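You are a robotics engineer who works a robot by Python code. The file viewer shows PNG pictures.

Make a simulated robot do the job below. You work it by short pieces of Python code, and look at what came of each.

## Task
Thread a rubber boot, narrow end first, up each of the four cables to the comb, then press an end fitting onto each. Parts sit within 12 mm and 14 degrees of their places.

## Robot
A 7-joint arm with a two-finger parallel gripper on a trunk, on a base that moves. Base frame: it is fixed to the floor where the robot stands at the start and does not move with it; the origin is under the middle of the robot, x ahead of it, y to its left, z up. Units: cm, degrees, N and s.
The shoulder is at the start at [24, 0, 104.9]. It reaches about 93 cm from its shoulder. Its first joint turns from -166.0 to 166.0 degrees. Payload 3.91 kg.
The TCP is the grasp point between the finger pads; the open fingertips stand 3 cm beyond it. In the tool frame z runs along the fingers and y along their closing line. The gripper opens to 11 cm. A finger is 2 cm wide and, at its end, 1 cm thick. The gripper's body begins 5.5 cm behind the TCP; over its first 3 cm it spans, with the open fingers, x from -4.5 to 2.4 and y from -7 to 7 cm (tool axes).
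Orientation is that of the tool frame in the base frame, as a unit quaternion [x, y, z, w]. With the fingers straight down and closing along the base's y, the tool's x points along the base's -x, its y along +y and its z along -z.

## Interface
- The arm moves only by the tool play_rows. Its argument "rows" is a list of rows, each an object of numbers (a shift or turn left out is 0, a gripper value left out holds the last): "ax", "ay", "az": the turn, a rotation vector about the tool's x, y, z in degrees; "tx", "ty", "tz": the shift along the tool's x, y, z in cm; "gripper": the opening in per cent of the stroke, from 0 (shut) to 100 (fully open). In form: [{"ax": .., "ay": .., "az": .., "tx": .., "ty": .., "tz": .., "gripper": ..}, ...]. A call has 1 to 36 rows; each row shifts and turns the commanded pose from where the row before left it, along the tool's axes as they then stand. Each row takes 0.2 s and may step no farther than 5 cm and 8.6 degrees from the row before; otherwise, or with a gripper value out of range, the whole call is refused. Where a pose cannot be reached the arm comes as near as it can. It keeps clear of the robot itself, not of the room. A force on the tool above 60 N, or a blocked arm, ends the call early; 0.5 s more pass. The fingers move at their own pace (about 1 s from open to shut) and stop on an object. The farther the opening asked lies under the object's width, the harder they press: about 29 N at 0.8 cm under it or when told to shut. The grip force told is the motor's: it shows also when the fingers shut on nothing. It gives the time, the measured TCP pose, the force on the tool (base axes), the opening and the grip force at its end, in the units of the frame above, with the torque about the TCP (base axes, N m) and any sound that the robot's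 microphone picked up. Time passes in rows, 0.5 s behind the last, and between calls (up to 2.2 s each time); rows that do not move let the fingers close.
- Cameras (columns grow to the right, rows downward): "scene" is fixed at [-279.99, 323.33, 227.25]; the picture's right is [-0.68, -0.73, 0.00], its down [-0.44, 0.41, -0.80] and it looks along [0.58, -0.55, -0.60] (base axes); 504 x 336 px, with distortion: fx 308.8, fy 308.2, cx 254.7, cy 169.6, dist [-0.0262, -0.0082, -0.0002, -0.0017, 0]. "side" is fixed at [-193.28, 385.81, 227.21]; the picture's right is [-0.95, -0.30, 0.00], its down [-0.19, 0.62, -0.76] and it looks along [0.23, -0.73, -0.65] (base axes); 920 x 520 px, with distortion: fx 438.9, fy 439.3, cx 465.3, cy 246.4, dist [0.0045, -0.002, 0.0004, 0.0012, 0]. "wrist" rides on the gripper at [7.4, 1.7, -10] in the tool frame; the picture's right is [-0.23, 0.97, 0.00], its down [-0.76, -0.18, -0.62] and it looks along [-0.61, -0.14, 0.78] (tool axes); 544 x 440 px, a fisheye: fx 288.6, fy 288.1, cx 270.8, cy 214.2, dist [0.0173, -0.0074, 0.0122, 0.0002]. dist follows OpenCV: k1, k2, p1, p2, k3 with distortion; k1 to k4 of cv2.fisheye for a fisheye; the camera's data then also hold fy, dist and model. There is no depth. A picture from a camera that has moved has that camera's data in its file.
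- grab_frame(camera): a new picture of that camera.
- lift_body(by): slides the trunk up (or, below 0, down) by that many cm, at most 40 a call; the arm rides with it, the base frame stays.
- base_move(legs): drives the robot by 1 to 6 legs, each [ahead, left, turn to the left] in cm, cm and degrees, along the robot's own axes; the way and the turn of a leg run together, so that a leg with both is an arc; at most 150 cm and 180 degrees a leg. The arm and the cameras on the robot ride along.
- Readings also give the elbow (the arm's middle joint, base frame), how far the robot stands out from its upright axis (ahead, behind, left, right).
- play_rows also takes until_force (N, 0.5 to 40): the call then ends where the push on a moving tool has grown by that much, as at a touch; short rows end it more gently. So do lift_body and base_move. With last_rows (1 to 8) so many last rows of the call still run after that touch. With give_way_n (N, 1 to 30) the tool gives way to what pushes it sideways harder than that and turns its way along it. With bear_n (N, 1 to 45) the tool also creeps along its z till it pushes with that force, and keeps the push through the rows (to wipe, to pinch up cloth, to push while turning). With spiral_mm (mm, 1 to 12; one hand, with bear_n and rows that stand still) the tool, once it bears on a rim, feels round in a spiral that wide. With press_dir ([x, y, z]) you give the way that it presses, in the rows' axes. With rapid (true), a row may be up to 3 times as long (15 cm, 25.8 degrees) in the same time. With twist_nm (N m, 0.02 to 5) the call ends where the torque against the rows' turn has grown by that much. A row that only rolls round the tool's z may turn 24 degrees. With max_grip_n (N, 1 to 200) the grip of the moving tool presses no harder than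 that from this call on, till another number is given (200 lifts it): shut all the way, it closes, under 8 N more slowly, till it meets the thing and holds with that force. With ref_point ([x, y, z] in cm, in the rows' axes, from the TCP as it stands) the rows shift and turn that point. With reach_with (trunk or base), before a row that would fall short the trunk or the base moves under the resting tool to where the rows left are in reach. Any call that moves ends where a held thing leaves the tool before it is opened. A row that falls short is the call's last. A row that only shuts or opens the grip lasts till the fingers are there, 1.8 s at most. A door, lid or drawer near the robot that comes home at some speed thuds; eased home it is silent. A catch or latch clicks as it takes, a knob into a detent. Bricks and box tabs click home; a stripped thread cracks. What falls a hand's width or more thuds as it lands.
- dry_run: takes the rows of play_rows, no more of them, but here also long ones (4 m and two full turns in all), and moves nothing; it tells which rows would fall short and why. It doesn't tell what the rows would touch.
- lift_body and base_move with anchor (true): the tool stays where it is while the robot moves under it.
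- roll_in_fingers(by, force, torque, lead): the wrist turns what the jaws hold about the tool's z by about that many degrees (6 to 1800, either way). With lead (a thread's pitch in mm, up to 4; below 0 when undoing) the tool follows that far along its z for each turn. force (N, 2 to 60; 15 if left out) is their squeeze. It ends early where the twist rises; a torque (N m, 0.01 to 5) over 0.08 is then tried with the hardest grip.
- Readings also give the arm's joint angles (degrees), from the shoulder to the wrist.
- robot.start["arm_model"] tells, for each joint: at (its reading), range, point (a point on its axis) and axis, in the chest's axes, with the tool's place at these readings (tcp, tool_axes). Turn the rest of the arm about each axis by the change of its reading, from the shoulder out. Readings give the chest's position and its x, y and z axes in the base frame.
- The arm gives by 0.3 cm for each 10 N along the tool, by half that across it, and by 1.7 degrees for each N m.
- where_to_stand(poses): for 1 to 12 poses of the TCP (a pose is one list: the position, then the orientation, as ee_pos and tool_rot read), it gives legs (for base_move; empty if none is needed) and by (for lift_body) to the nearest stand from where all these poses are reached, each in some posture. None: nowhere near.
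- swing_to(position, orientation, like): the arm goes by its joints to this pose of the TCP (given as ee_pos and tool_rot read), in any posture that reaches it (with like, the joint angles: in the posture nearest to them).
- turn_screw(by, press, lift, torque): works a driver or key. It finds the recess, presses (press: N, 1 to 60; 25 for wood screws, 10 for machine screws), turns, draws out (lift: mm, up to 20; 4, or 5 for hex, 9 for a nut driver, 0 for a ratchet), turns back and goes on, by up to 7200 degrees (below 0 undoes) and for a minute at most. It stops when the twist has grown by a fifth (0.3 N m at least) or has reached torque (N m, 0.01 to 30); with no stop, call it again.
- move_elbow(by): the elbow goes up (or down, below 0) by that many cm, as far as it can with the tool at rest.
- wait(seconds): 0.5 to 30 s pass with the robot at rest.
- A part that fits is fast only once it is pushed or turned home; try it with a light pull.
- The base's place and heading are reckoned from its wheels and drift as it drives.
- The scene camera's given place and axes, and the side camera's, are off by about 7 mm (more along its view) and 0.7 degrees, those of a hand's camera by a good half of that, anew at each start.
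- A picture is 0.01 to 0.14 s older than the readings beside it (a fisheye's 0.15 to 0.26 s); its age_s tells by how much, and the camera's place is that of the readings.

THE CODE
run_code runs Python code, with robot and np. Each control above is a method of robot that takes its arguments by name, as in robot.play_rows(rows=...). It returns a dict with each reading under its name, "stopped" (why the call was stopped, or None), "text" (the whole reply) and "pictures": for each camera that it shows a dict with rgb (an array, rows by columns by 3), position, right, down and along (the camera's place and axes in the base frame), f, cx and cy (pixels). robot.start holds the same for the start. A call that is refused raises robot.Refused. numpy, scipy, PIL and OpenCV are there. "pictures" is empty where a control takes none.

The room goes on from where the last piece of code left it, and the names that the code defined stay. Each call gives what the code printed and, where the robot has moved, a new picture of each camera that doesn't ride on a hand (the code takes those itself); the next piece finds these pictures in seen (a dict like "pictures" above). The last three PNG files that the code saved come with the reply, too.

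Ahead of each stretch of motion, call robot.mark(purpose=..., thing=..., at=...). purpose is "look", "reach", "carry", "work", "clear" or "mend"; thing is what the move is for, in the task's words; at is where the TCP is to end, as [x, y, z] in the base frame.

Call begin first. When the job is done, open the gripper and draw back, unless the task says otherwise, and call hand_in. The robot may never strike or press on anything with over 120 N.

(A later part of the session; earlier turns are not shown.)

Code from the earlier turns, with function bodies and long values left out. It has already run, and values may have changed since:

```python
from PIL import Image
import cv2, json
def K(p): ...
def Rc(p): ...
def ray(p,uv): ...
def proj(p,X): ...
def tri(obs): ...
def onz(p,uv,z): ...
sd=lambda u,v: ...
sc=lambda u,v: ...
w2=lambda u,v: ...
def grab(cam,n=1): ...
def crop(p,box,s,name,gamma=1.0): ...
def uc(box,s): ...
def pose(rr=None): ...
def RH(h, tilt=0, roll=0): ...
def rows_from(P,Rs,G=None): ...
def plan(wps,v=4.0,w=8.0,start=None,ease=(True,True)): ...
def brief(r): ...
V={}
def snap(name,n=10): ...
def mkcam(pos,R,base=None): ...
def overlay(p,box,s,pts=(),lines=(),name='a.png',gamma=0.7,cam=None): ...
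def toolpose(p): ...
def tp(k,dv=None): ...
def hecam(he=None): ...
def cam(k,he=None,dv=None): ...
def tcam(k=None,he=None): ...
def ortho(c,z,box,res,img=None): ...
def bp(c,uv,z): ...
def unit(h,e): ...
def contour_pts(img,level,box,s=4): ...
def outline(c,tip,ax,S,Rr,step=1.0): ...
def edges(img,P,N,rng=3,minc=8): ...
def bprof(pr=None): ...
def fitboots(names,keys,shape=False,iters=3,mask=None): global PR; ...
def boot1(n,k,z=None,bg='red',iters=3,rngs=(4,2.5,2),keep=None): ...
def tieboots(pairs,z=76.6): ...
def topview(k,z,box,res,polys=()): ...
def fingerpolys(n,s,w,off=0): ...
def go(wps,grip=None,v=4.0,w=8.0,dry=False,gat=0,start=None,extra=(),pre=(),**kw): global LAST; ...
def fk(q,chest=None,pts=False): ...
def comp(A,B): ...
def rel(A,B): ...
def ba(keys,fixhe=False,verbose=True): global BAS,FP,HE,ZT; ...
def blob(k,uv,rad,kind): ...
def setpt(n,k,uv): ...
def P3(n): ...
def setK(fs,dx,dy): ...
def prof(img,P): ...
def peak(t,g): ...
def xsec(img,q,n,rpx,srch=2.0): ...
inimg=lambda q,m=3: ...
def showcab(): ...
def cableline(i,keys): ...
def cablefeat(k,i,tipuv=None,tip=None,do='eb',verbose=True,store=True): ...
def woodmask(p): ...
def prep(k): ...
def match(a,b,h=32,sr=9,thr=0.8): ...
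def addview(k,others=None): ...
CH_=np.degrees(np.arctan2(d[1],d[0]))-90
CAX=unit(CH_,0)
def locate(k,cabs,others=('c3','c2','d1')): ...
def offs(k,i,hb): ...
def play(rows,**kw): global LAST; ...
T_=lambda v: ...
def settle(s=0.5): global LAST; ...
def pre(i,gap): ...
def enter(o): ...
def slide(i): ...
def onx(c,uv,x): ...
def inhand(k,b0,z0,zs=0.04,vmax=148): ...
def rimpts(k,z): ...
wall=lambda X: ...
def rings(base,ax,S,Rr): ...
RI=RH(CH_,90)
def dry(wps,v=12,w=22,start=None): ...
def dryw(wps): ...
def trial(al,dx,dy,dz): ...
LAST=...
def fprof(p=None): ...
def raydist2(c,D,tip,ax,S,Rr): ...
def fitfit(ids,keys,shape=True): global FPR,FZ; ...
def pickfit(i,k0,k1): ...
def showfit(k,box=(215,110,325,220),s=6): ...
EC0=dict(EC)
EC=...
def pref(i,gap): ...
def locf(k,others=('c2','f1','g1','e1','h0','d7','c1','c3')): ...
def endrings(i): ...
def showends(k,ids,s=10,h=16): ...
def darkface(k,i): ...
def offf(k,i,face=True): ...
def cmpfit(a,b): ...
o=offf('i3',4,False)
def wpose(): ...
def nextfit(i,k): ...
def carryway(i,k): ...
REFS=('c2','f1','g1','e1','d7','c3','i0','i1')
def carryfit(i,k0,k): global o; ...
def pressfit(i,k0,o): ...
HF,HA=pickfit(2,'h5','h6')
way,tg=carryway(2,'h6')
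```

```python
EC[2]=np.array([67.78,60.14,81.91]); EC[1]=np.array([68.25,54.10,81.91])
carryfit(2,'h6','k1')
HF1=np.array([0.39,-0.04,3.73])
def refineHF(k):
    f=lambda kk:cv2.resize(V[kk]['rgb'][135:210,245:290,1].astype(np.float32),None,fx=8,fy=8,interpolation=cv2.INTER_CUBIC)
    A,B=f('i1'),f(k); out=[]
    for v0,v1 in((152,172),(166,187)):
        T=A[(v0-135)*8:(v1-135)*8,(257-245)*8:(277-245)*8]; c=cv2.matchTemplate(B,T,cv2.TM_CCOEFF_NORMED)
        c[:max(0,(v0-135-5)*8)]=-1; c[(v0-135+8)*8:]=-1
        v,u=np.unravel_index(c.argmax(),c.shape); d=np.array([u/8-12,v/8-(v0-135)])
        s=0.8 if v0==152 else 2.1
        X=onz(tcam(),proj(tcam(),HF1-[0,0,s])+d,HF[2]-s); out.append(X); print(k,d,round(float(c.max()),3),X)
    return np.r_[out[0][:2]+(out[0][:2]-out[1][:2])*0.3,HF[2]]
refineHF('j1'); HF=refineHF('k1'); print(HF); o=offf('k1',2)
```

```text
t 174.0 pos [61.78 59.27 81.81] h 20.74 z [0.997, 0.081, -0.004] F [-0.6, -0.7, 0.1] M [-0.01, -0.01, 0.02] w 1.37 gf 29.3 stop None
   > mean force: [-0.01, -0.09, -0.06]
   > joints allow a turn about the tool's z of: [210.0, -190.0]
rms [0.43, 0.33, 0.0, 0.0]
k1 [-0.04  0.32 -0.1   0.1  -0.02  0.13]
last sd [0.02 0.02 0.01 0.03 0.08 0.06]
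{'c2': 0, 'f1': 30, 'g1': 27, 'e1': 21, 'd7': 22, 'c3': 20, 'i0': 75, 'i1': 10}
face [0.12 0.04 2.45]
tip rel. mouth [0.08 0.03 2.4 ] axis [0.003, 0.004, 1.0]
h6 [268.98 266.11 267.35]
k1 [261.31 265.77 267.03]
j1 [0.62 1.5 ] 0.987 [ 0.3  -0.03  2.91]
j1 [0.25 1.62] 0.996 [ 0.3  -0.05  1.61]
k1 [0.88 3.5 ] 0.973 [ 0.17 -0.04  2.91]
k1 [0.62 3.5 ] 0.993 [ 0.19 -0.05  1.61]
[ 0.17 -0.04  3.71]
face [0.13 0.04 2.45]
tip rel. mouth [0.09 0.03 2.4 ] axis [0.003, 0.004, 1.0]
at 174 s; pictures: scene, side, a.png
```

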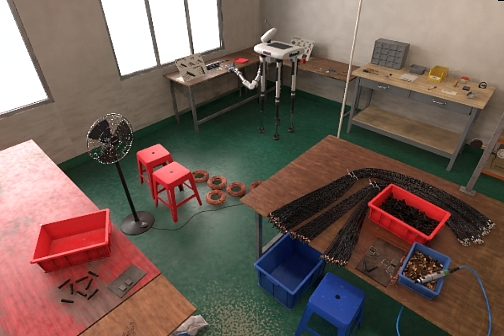

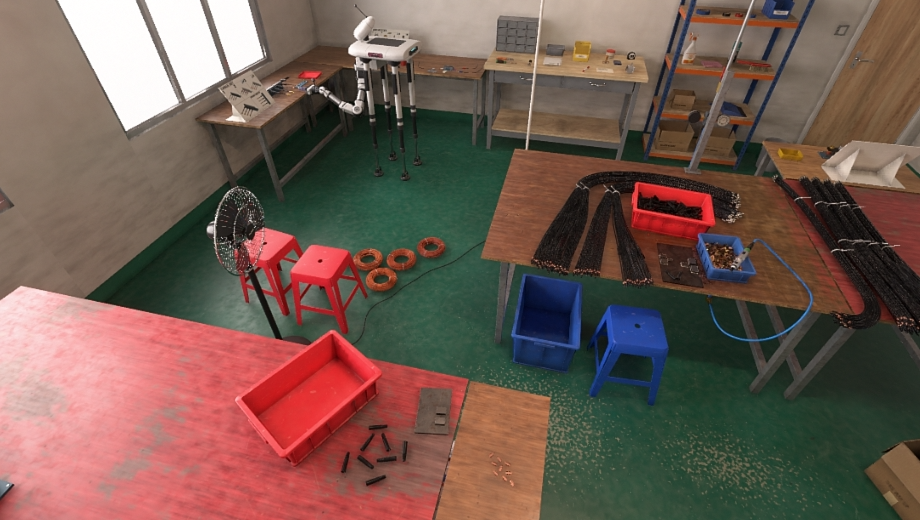

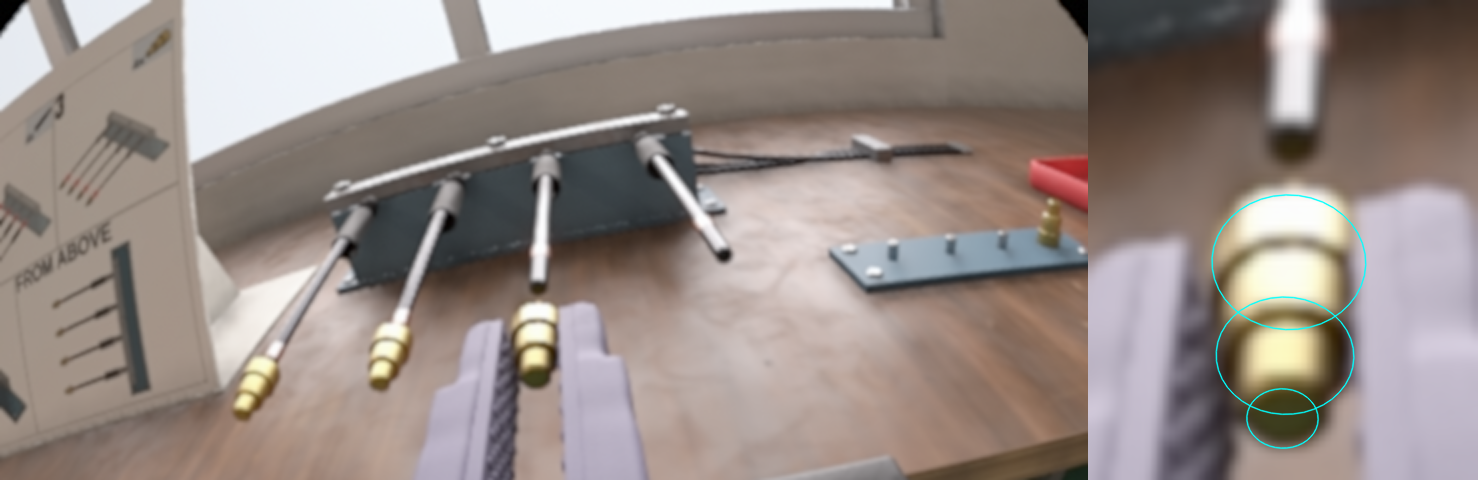

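```python
pressfit(2,'k1',o)
```

```text
t 175.7 pos [63.84 59.44 81.87] h 2.35 z [0.997, 0.082, -0.001] F [-0.4, 0.3, -0.4] M [-0.02, -0.01, -0.03] w 1.37 gf 29.4 stop None
   > mean force: [0.28, 0.0, -0.08]
   > joints allow a turn about the tool's z of: [210.0, -190.0]
rms [0.44, 0.27, 0.0, 0.0]
k1b [-0.04  0.35 -0.1   0.03  0.09  0.09]
last sd [0.01 0.02 0.01 0.03 0.07 0.04]
{'c2': 1, 'f1': 31, 'g1': 28, 'e1': 28, 'd7': 26, 'c3': 26, 'i0': 66, 'i1': 10, 'k1': 68}
tip rel. mouth [0.04 0.09 0.38] axis [0.004, 0.004, 1.0]
t 178.8 pos [65.65 59.46 81.86] h 20.74 z [0.997, 0.081, -0.004] F [0.2, 0.1, -0.3] M [-0.01, 0.0, -0.01] w 1.37 gf 29.0 stop stopped in row 13: the force on the tool changed by as much as was asked; the commanded pose now lies on the row's line, as far along as the tool got
   > joints allow a turn about the tool's z of: [210.0, -190.0]
   > heard: snap
   > stopped in row 13: the force on the tool changed by as much as was asked; the commanded pose now lies on the row's line, as far along as the tool got
t 180.1 pos [65.65 59.49 81.82] h 2.35 z [0.997, 0.082, -0.001] F [0.3, -0.3, 0.6] M [-0.02, -0.02, -0.05] w 1.37 gf 27.8 stop stopped in row 4: the force on the tool changed by as much as was asked; the commanded pose now lies on the row's line, as far along as the tool got
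   > joints allow a turn about the tool's z of: [210.0, -190.0]
   > stopped in row 4: the force on the tool changed by as much as was asked; the commanded pose now lies on the row's line, as far along as the tool got
rms [0.44, 0.3, 0.0, 0.0]
k1c [ 0.02  0.37 -0.02 -0.03  0.11  0.03]
last sd [0.01 0.02 0.01 0.04 0.08 0.05]
{'c2': 0, 'f1': 29, 'g1': 18, 'e1': 20, 'd7': 24, 'c3': 16, 'i0': 53, 'i1': 7, 'k1': 40}
tip rel. mouth [-0.05 -0.03 -1.5 ] axis [0.004, 0.003, 1.0]
at 180 s; pictures: scene, side, a.png
```

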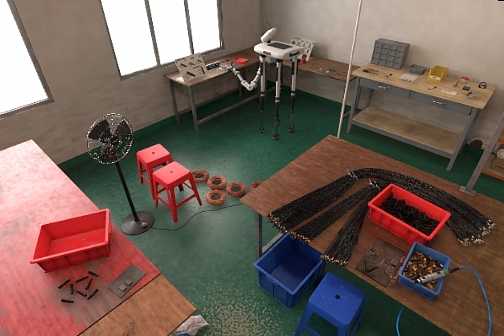

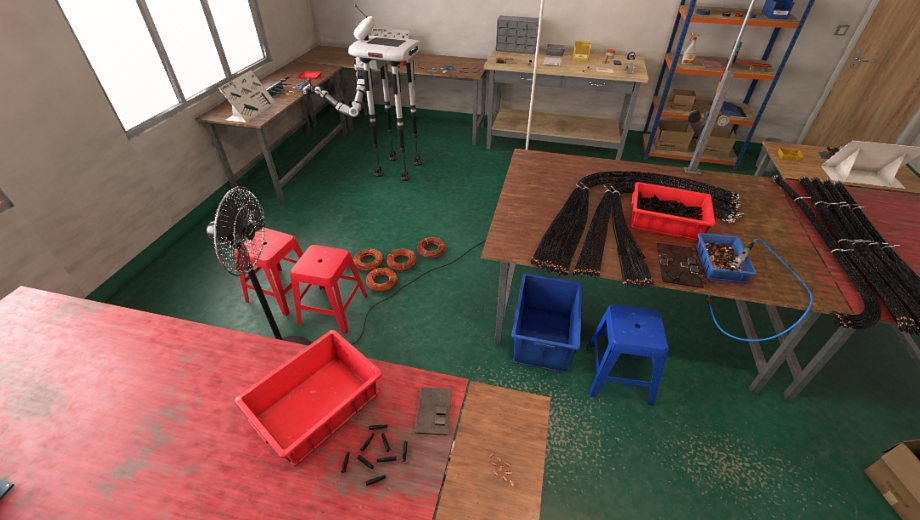

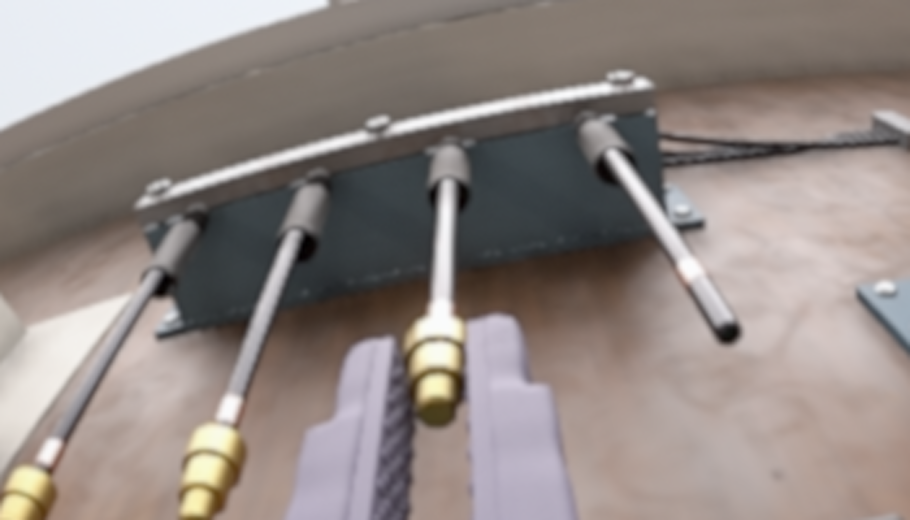

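```python
nextfit(1,'h7')
HF,HA=pickfit(1,'h7','h8')
Image.fromarray(np.hstack([crop(V['h7r'],(100,30,450,250),2,None,0.7),showfit('h8',s=4)])).save('a.png')
way,tg=carryway(1,'h8'); go(way+[(tg+CAX*4.2,RI)],start=tp('h8'),dry=True)
print(tri([(cam(k),darkface(k,1)) for k in ['i0','j1','j1b','k1','k1b','k1c']])[0],EC[1])
```

```text
t 181.1 pos [65.65 59.48 81.82] h 2.35 z [0.997, 0.082, -0.001] F [0.2, -0.1, -0.7] M [-0.02, 0.03, -0.02] w 2.36 gf 0.1 stop None
   > mean force: [0.38, 0.03, -0.26]
   > joints allow a turn about the tool's z of: [210.0, -190.0]
t 184.8 pos [78.59 31.34 83.26] h 4.01 z [0.004, -0.004, -1.0] F [0.0, 0.3, -0.4] M [0.01, 0.01, -0.03] w 2.36 gf 0.1 stop None
   > mean force: [-0.26, -0.24, -0.42]
   > joints allow a turn about the tool's z of: [200.0, -140.0]
h7 {'h0': 110, 'h1': 109, 'c1': 93, 'g4': 58}
rms [0.41, 0.27, 0.0, 0.0]
h7 [ 0.04  0.33 -0.07  0.09  0.03  0.1 ]
last sd [0.01 0.01 0.01 0.03 0.04 0.02]
[78.6  31.69 83.19] [78.69 31.84 83.1 ]
t 186.6 pos [78.69 31.57 80.44] h 4.70 z [-0.002, 0.004, -1.0] F [1.0, -0.6, -0.1] M [0.01, -0.02, 0.01] w 2.36 gf 0.0 stop None
   > joints allow a turn about the tool's z of: [200.0, -130.0]
t 187.7 pos [78.69 31.53 80.44] h 4.70 z [-0.002, 0.002, -1.0] F [0.5, -2.2, 0.6] M [-0.07, 0.0, 0.03] w 1.36 gf 28.6 stop None
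   > mean force: [0.27, -0.6, -0.06]
   > joints allow a turn about the tool's z of: [200.0, -130.0]
h8 {'h0': 84, 'h1': 86, 'c1': 75, 'g4': 51}
rms [0.39, 0.27, 0.0, 0.0]
h8 [-0.01  0.34 -0.09  0.01  0.02  0.08]
last sd [0.01 0.01 0.01 0.03 0.05 0.03]
tcp [78.65 31.89 80.29] mouth in tool [0.34 0.06 3.74] [0.002, 0.002, 1.0]
15 every row is in reach
[68.38 54.1  81.9 ] [68.25 54.1  81.91]
at 188 s; pictures: scene, side, a.png
```

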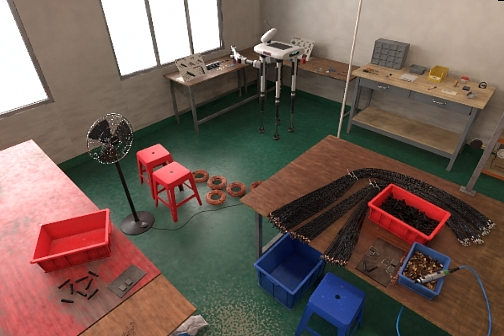

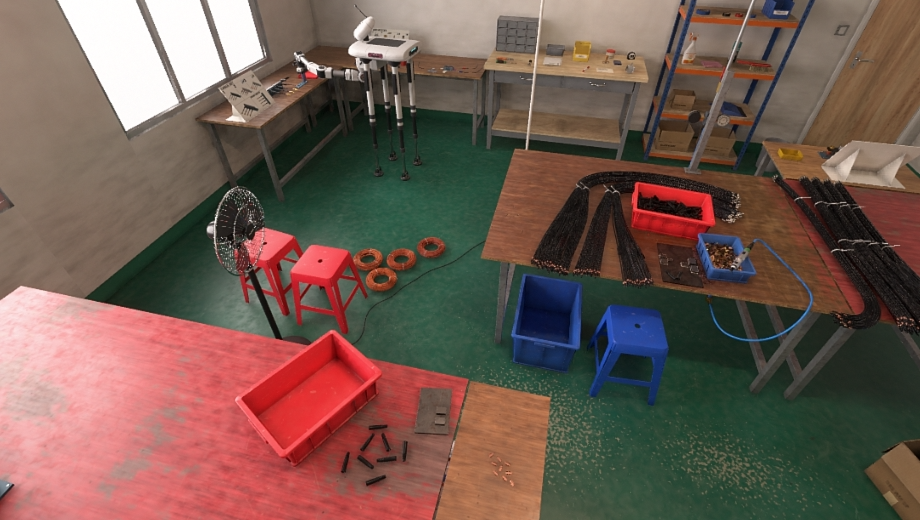

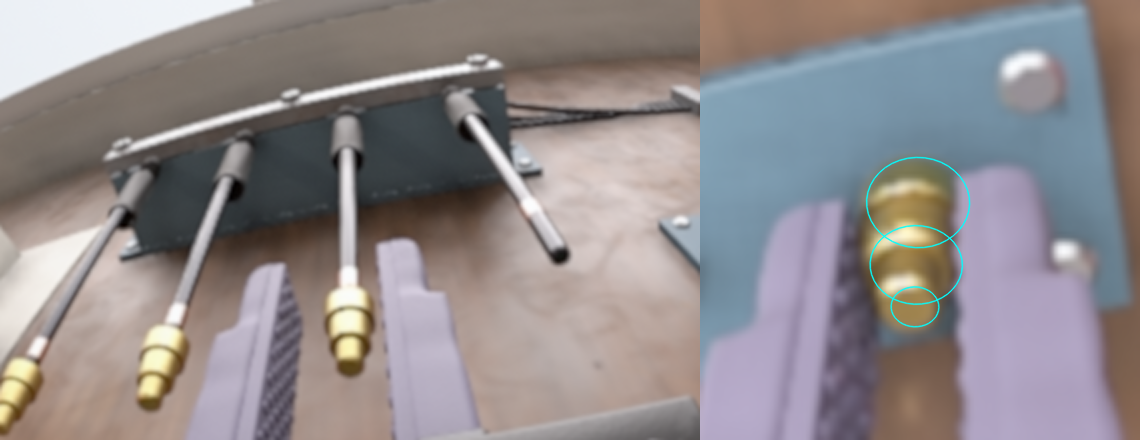

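```python
REFS=('c1','f1','g1','e1','d7','h0','i0','k1')
carryfit(1,'h8','l1'); HF=refineHF('l1'); print(HF); o=offf('l1',1); print(LAST['joint angles'])
print(robot.dry_run(rows=[{'tz':1}]*4)['text'])
```

```text
t 192.0 pos [62.33 53.38 81.6 ] h 2.27 z [0.997, 0.079, -0.004] F [-0.3, 0.4, -1.0] M [0.02, 0.01, 0.01] w 1.36 gf 29.1 stop None
   > mean force: [0.28, 0.02, 0.06]
   > joints allow a turn about the tool's z of: [200.0, -180.0]
rms [0.4, 0.32, 0.0, 0.0]
l1 [-0.07  0.32 -0.06 -0.02  0.11  0.04]
last sd [0.02 0.02 0.01 0.04 0.1  0.06]
{'c1': 10, 'f1': 16, 'g1': 31, 'e1': 6, 'd7': 26, 'h0': 19, 'i0': 33, 'k1': 33}
face [0.04 0.17 2.29]
tip rel. mouth [0.03 0.16 2.24] axis [0.007, 0.001, 1.0]
h8 [268.18 265.83 266.39]
l1 [264.73 266.11 266.  ]
l1 [0.   0.88] 0.974 [ 0.33 -0.05  2.94]
l1 [-0.25  1.  ] 0.994 [ 0.33 -0.07  1.64]
[ 0.33 -0.05  3.74]
face [0.06 0.18 2.29]
tip rel. mouth [0.04 0.17 2.24] axis [0.007, 0.001, 1.0]
[-104.4, 42.8, 86.8, 133.0, 162.7, 37.8, -29.7]
every row is in reach
at 192 s; pictures: scene, side, a.png
```

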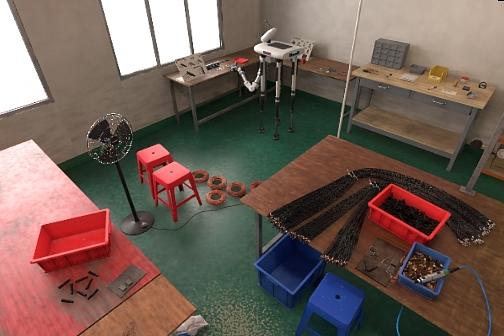

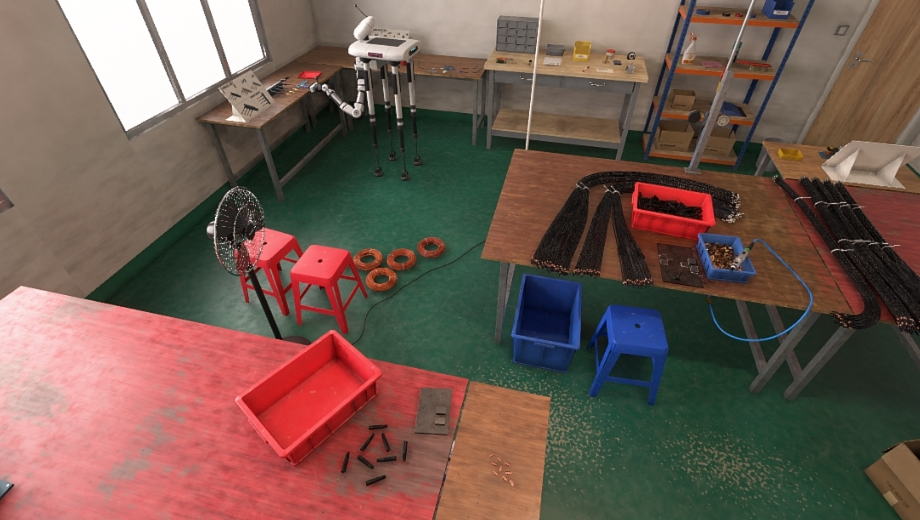

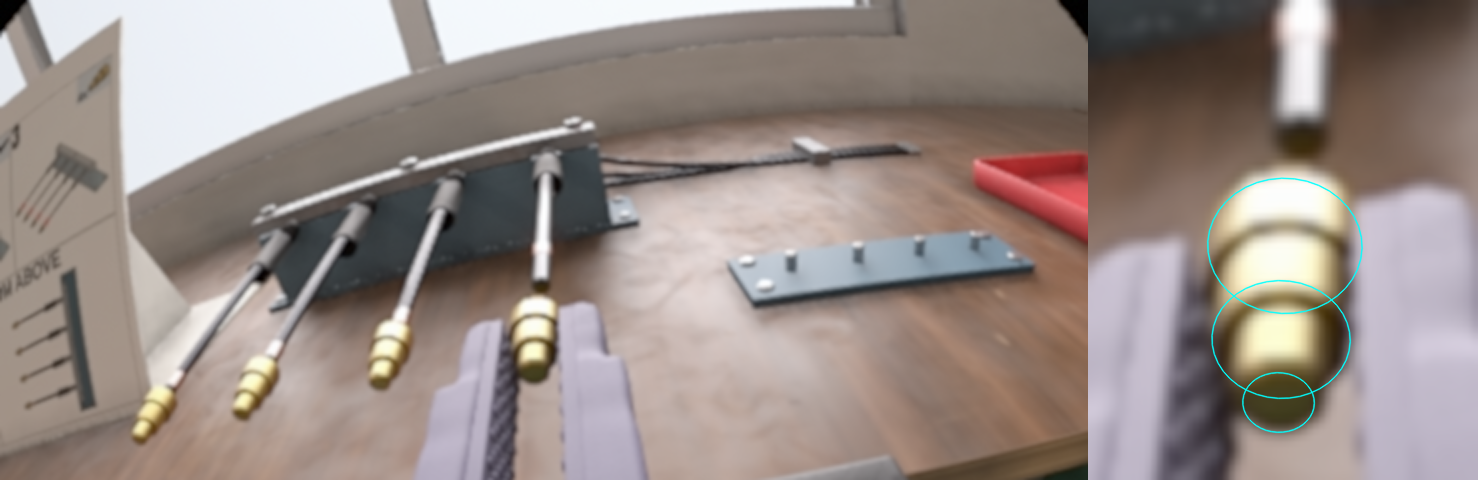

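```python
pressfit(1,'l1',o)
```

```text
t 193.7 pos [64.15 53.24 81.61] h 13.54 z [0.997, 0.078, -0.007] F [0.4, 0.7, -0.4] M [-0.03, -0.01, 0.01] w 1.36 gf 28.8 stop None
   > mean force: [-0.11, -0.29, 0.17]
   > joints allow a turn about the tool's z of: [200.0, -180.0]
rms [0.47, 0.31, 0.0, 0.0]
l1b [-0.01  0.41  0.01 -0.02  0.09  0.13]
last sd [0.02 0.02 0.01 0.03 0.09 0.05]
{'c1': 16, 'f1': 17, 'g1': 30, 'e1': 9, 'd7': 23, 'h0': 18, 'i0': 32, 'k1': 28, 'l1': 54}
tip rel. mouth [-0.   -0.01  0.45] axis [0.008, 0.001, 1.0]
t 196.8 pos [66.11 53.44 81.82] h 20.58 z [0.997, 0.075, -0.004] F [-0.3, 0.6, -0.4] M [0.02, 0.0, 0.02] w 1.36 gf 29.2 stop stopped in row 13: the force on the tool changed by as much as was asked; the commanded pose now lies on the row's line, as far along as the tool got
   > joints allow a turn about the tool's z of: [200.0, -190.0]
   > heard: snap
   > stopped in row 13: the force on the tool changed by as much as was asked; the commanded pose now lies on the row's line, as far along as the tool got
t 198.1 pos [66.11 53.41 81.77] h 13.54 z [0.997, 0.078, -0.007] F [0.6, 0.2, 0.1] M [0.01, 0.01, 0.02] w 1.36 gf 29.4 stop stopped in row 4: the force on the tool changed by as much as was asked; the commanded pose now lies on the row's line, as far along as the tool got
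   > joints allow a turn about the tool's z of: [200.0, -190.0]
   > stopped in row 4: the force on the tool changed by as much as was asked; the commanded pose now lies on the row's line, as far along as the tool got
rms [0.46, 0.33, 0.0, 0.0]
l1c [-0.02  0.36 -0.14 -0.02  0.07  0.12]
last sd [0.02 0.02 0.01 0.05 0.1  0.05]
{'c1': 12, 'f1': 17, 'g1': 26, 'e1': 6, 'd7': 18, 'h0': 13, 'i0': 27, 'k1': 18, 'l1': 38}
tip rel. mouth [ 0.04 -0.1  -1.53] axis [0.008, 0.001, 1.0]
at 198 s; pictures: scene, side, a.png
```

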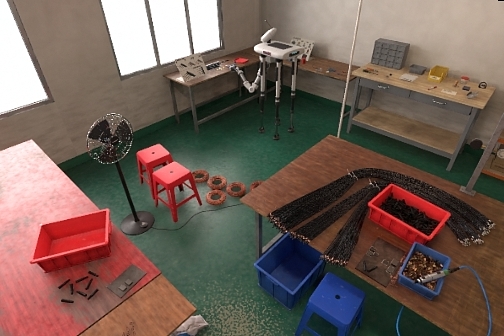

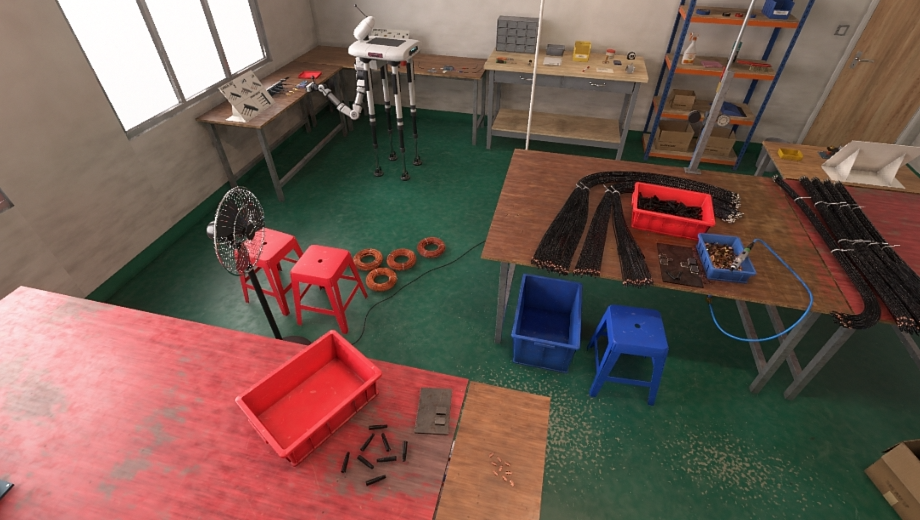

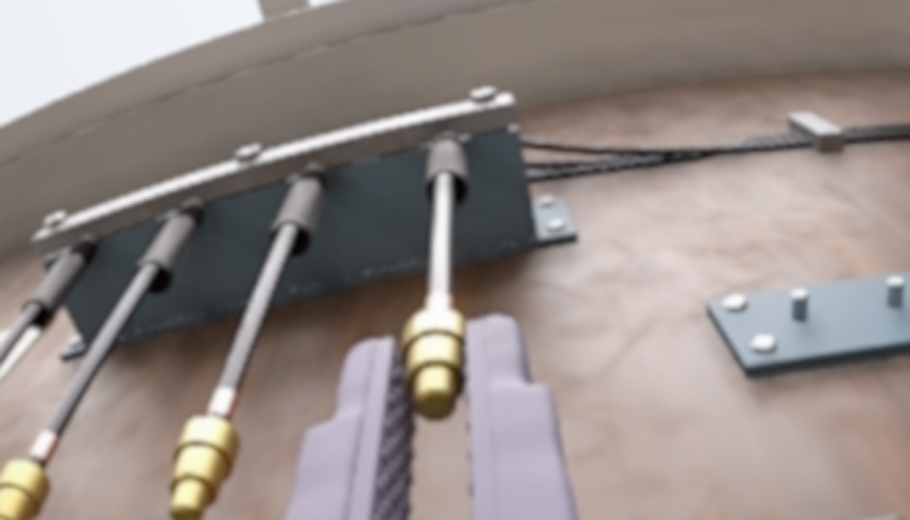

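```python
t,R=wpose()
way=[(t-CAX*2.2+[0,0,2.4],RH(CH_,86)),([62,55,95],RH(CH_,52))]
go(way,start=(t,R),dry=True)
robot.mark(purpose='clear',thing='end fitting',at=[62,55,95])
play([{'gripper':22},{'gripper':22}])
go(way,start=wpose(),v=3,grip=11,gat=0.25,extra=[{}]*4)
snap('z1',20); locf('z1',('c1','c2','f1','g1','e1','d7','h0','i0'))
crop(V['z1'],(0,0,544,270),2.6,'a.png',0.7)
c=cam('z1'); L=[]
for i in(1,2,3,4):
    root=EC0[i]+CAX*20.08
    L+=rings(root-[0,0,.1],-CAX,[0],[.48])+rings(root-CAX*6.5-[0,0,.28],-CAX,[0],[.77])+rings(EC[i]+CAX*1.53,-CAX,[0,2.7],[.73,.35])
uv=proj(c,np.vstack(L)); x0,y0=np.maximum(uv.min(0).astype(int)-14,0); x1,y1=uv.max(0).astype(int)+14
overlay(V['z1'],np.array((x0,y0,x1,y1)),5,lines=L,cam=c,name='b.png');
```

```text
7 every row is in reach
t 199.1 pos [66.11 53.4  81.77] h 13.62 z [0.997, 0.081, -0.007] F [0.7, -0.4, 0.3] M [-0.01, -0.02, 0.02] w 2.38 gf 0.2 stop None
   > mean force: [0.15, -0.02, -0.22]
   > joints allow a turn about the tool's z of: [200.0, -190.0]
t 201.4 pos [62.14 54.77 95.14] h 4.48 z [0.79, 0.057, -0.611] F [0.0, -0.9, 0.3] M [-0.01, 0.0, 0.03] w 10.98 gf 0.0 stop None
   > mean force: [-0.18, -0.24, -0.16]
   > joints allow a turn about the tool's z of: [210.0, -160.0]
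rms [0.4, 0.34, 0.0, 0.0]
z1 [-0.22  0.24 -0.09  0.02 -0.05  0.19]
last sd [0.02 0.01 0.01 0.02 0.05 0.02]
{'c1': 55, 'c2': 31, 'f1': 57, 'g1': 50, 'e1': 48, 'd7': 68, 'h0': 90, 'i0': 46}
at 201 s; pictures: scene, side, a.png, b.png
```

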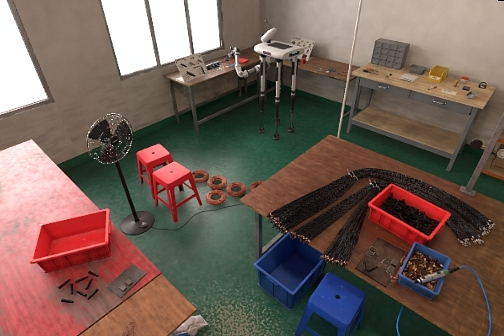

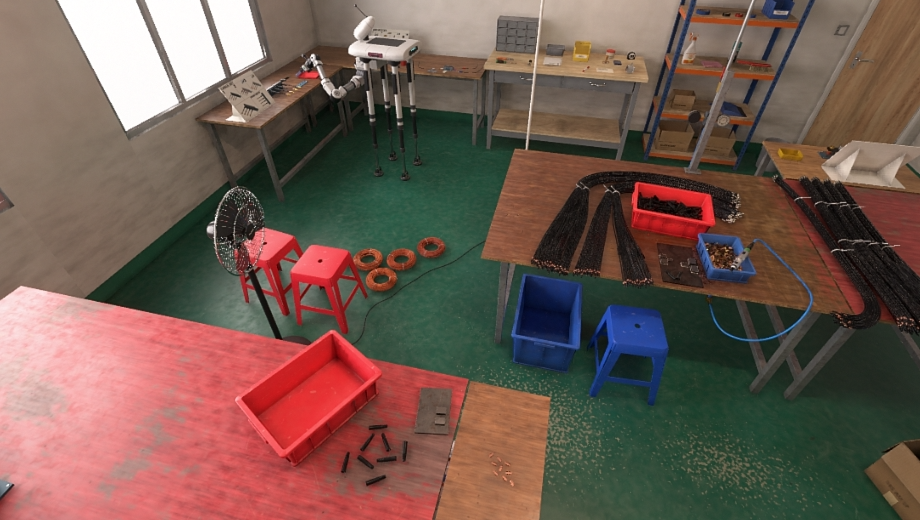

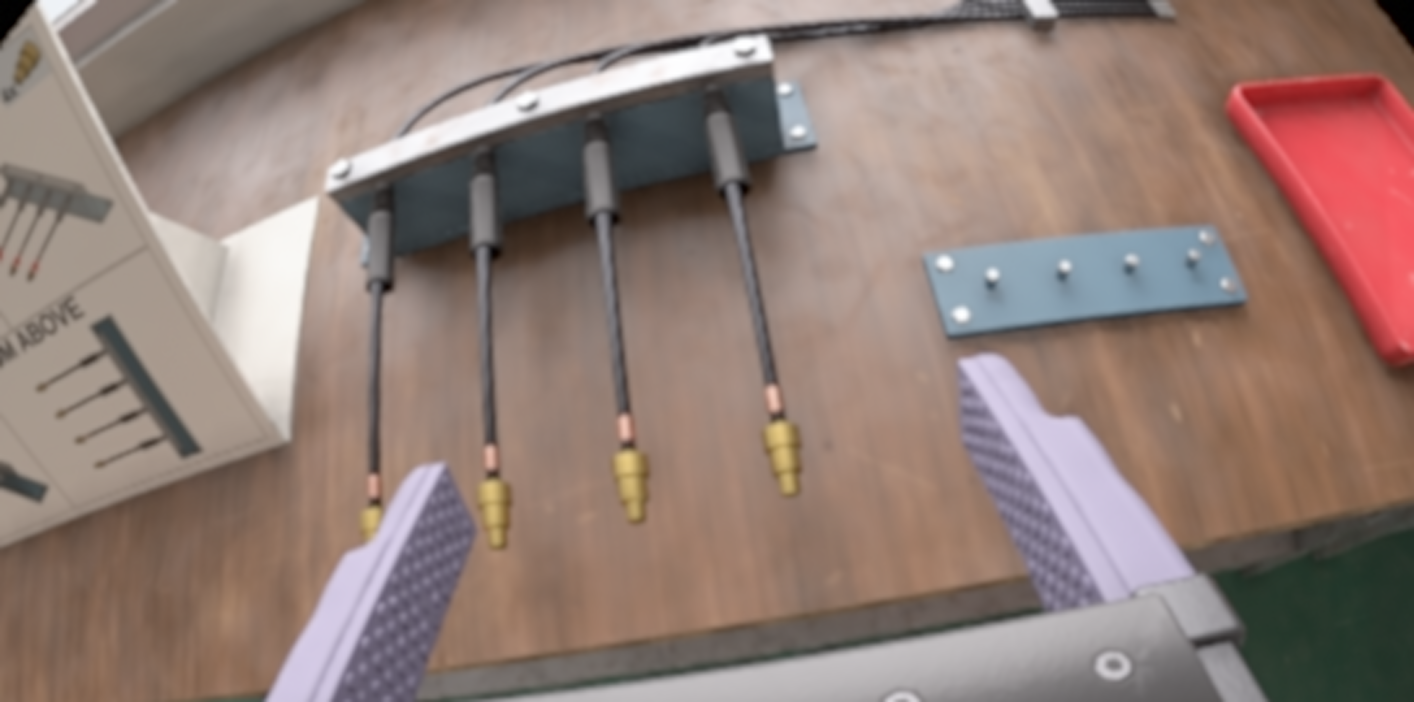

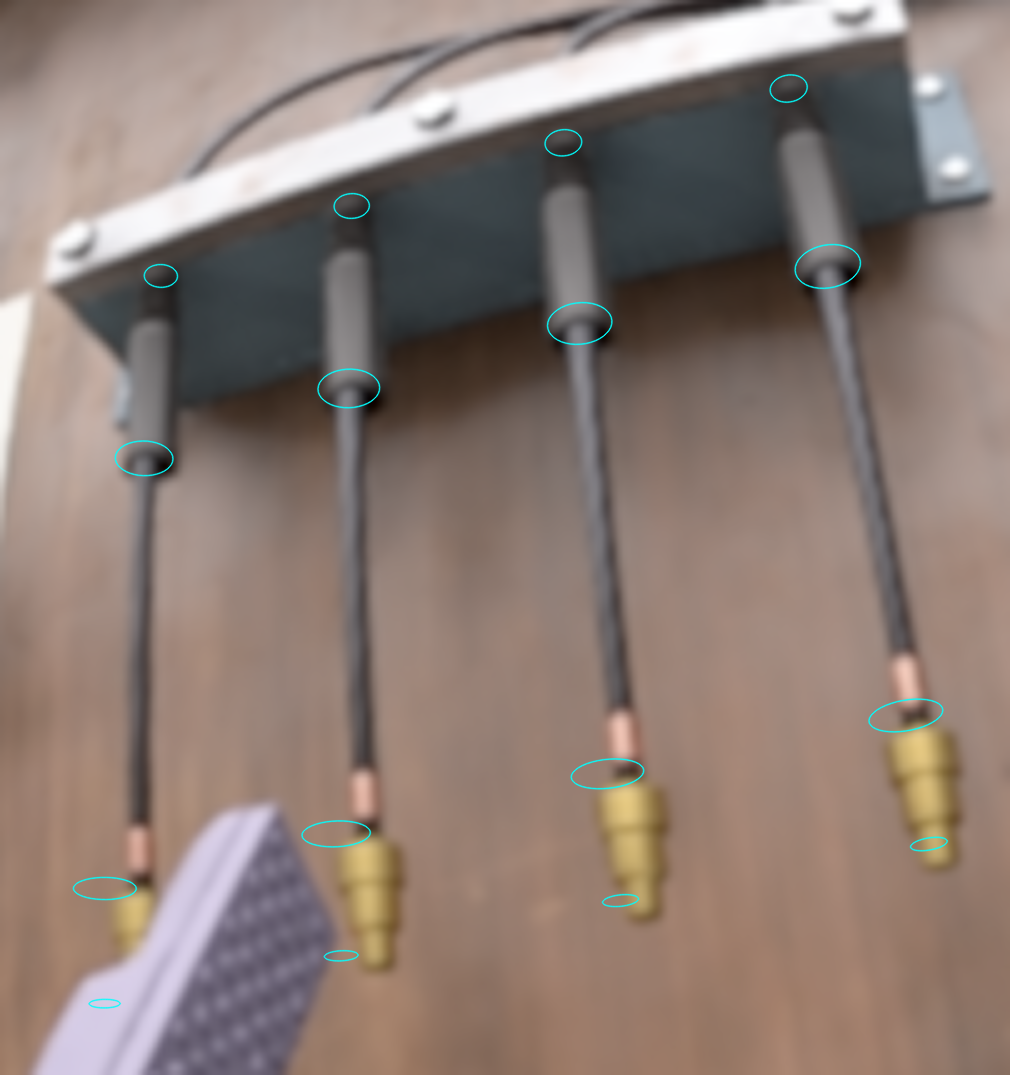

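```python
z5=uc((x0,y0),5); q2=uc((0,0),2)
for i,a,b,a2_,b2_ in[(2,(644,913),(380,379),(623,733),(401,318)),(3,(378,964),(243,409),(364,793),(274,350))]:
    X,e=tri([(cam('z1'),z5(*a)),(cam('l1'),q2(*b))]); B,e2=tri([(cam('z1'),z5(*a2_)),(cam('l1'),q2(*b2_))])
    d=EC0[i]+CAX*20.08-X
    print(i,'nipple',X,'band',B,'band to nipple',np.linalg.norm(X-B),'slope',np.degrees(np.arcsin(d[2]/np.linalg.norm(d))),e)
for i,a,b in[(1,(905,680),(920,732)),(2,(623,733),(631,786)),(3,(364,793),(370,842)),(4,(140,848),(139,892))]:
    print(i,'band centre to mouth',np.linalg.norm(onz(c,z5(*a),81.1)-onz(c,z5(*b),81.05)))
print('card corner',onz(c,uc((0,0),2.6)(290,440),76.2))
```

```text
2 nipple [66.81 59.96 80.34] band [70.78 60.28 80.55] band to nipple 3.993883194753645 slope 4.3293070796275845 [array([ 0.3, -0.2]), array([-0.4,  0.2])]
3 nipple [66.35 65.9  80.38] band [70.23 66.28 80.62] band to nipple 3.9046872391207073 slope 4.243330642827545 [array([ 0.5, -0.5]), array([-0.9,  0.4])]
1 band centre to mouth 1.1835740813883868
2 band centre to mouth 1.204026613316748
3 band centre to mouth 1.15844647389713
4 band centre to mouth 1.066220488487409
card corner [75.35 82.08 76.2 ]
at 201 s; pictures: none, as the robot has not moved
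```

Request:
hand_in()

```text
Handed in.
```

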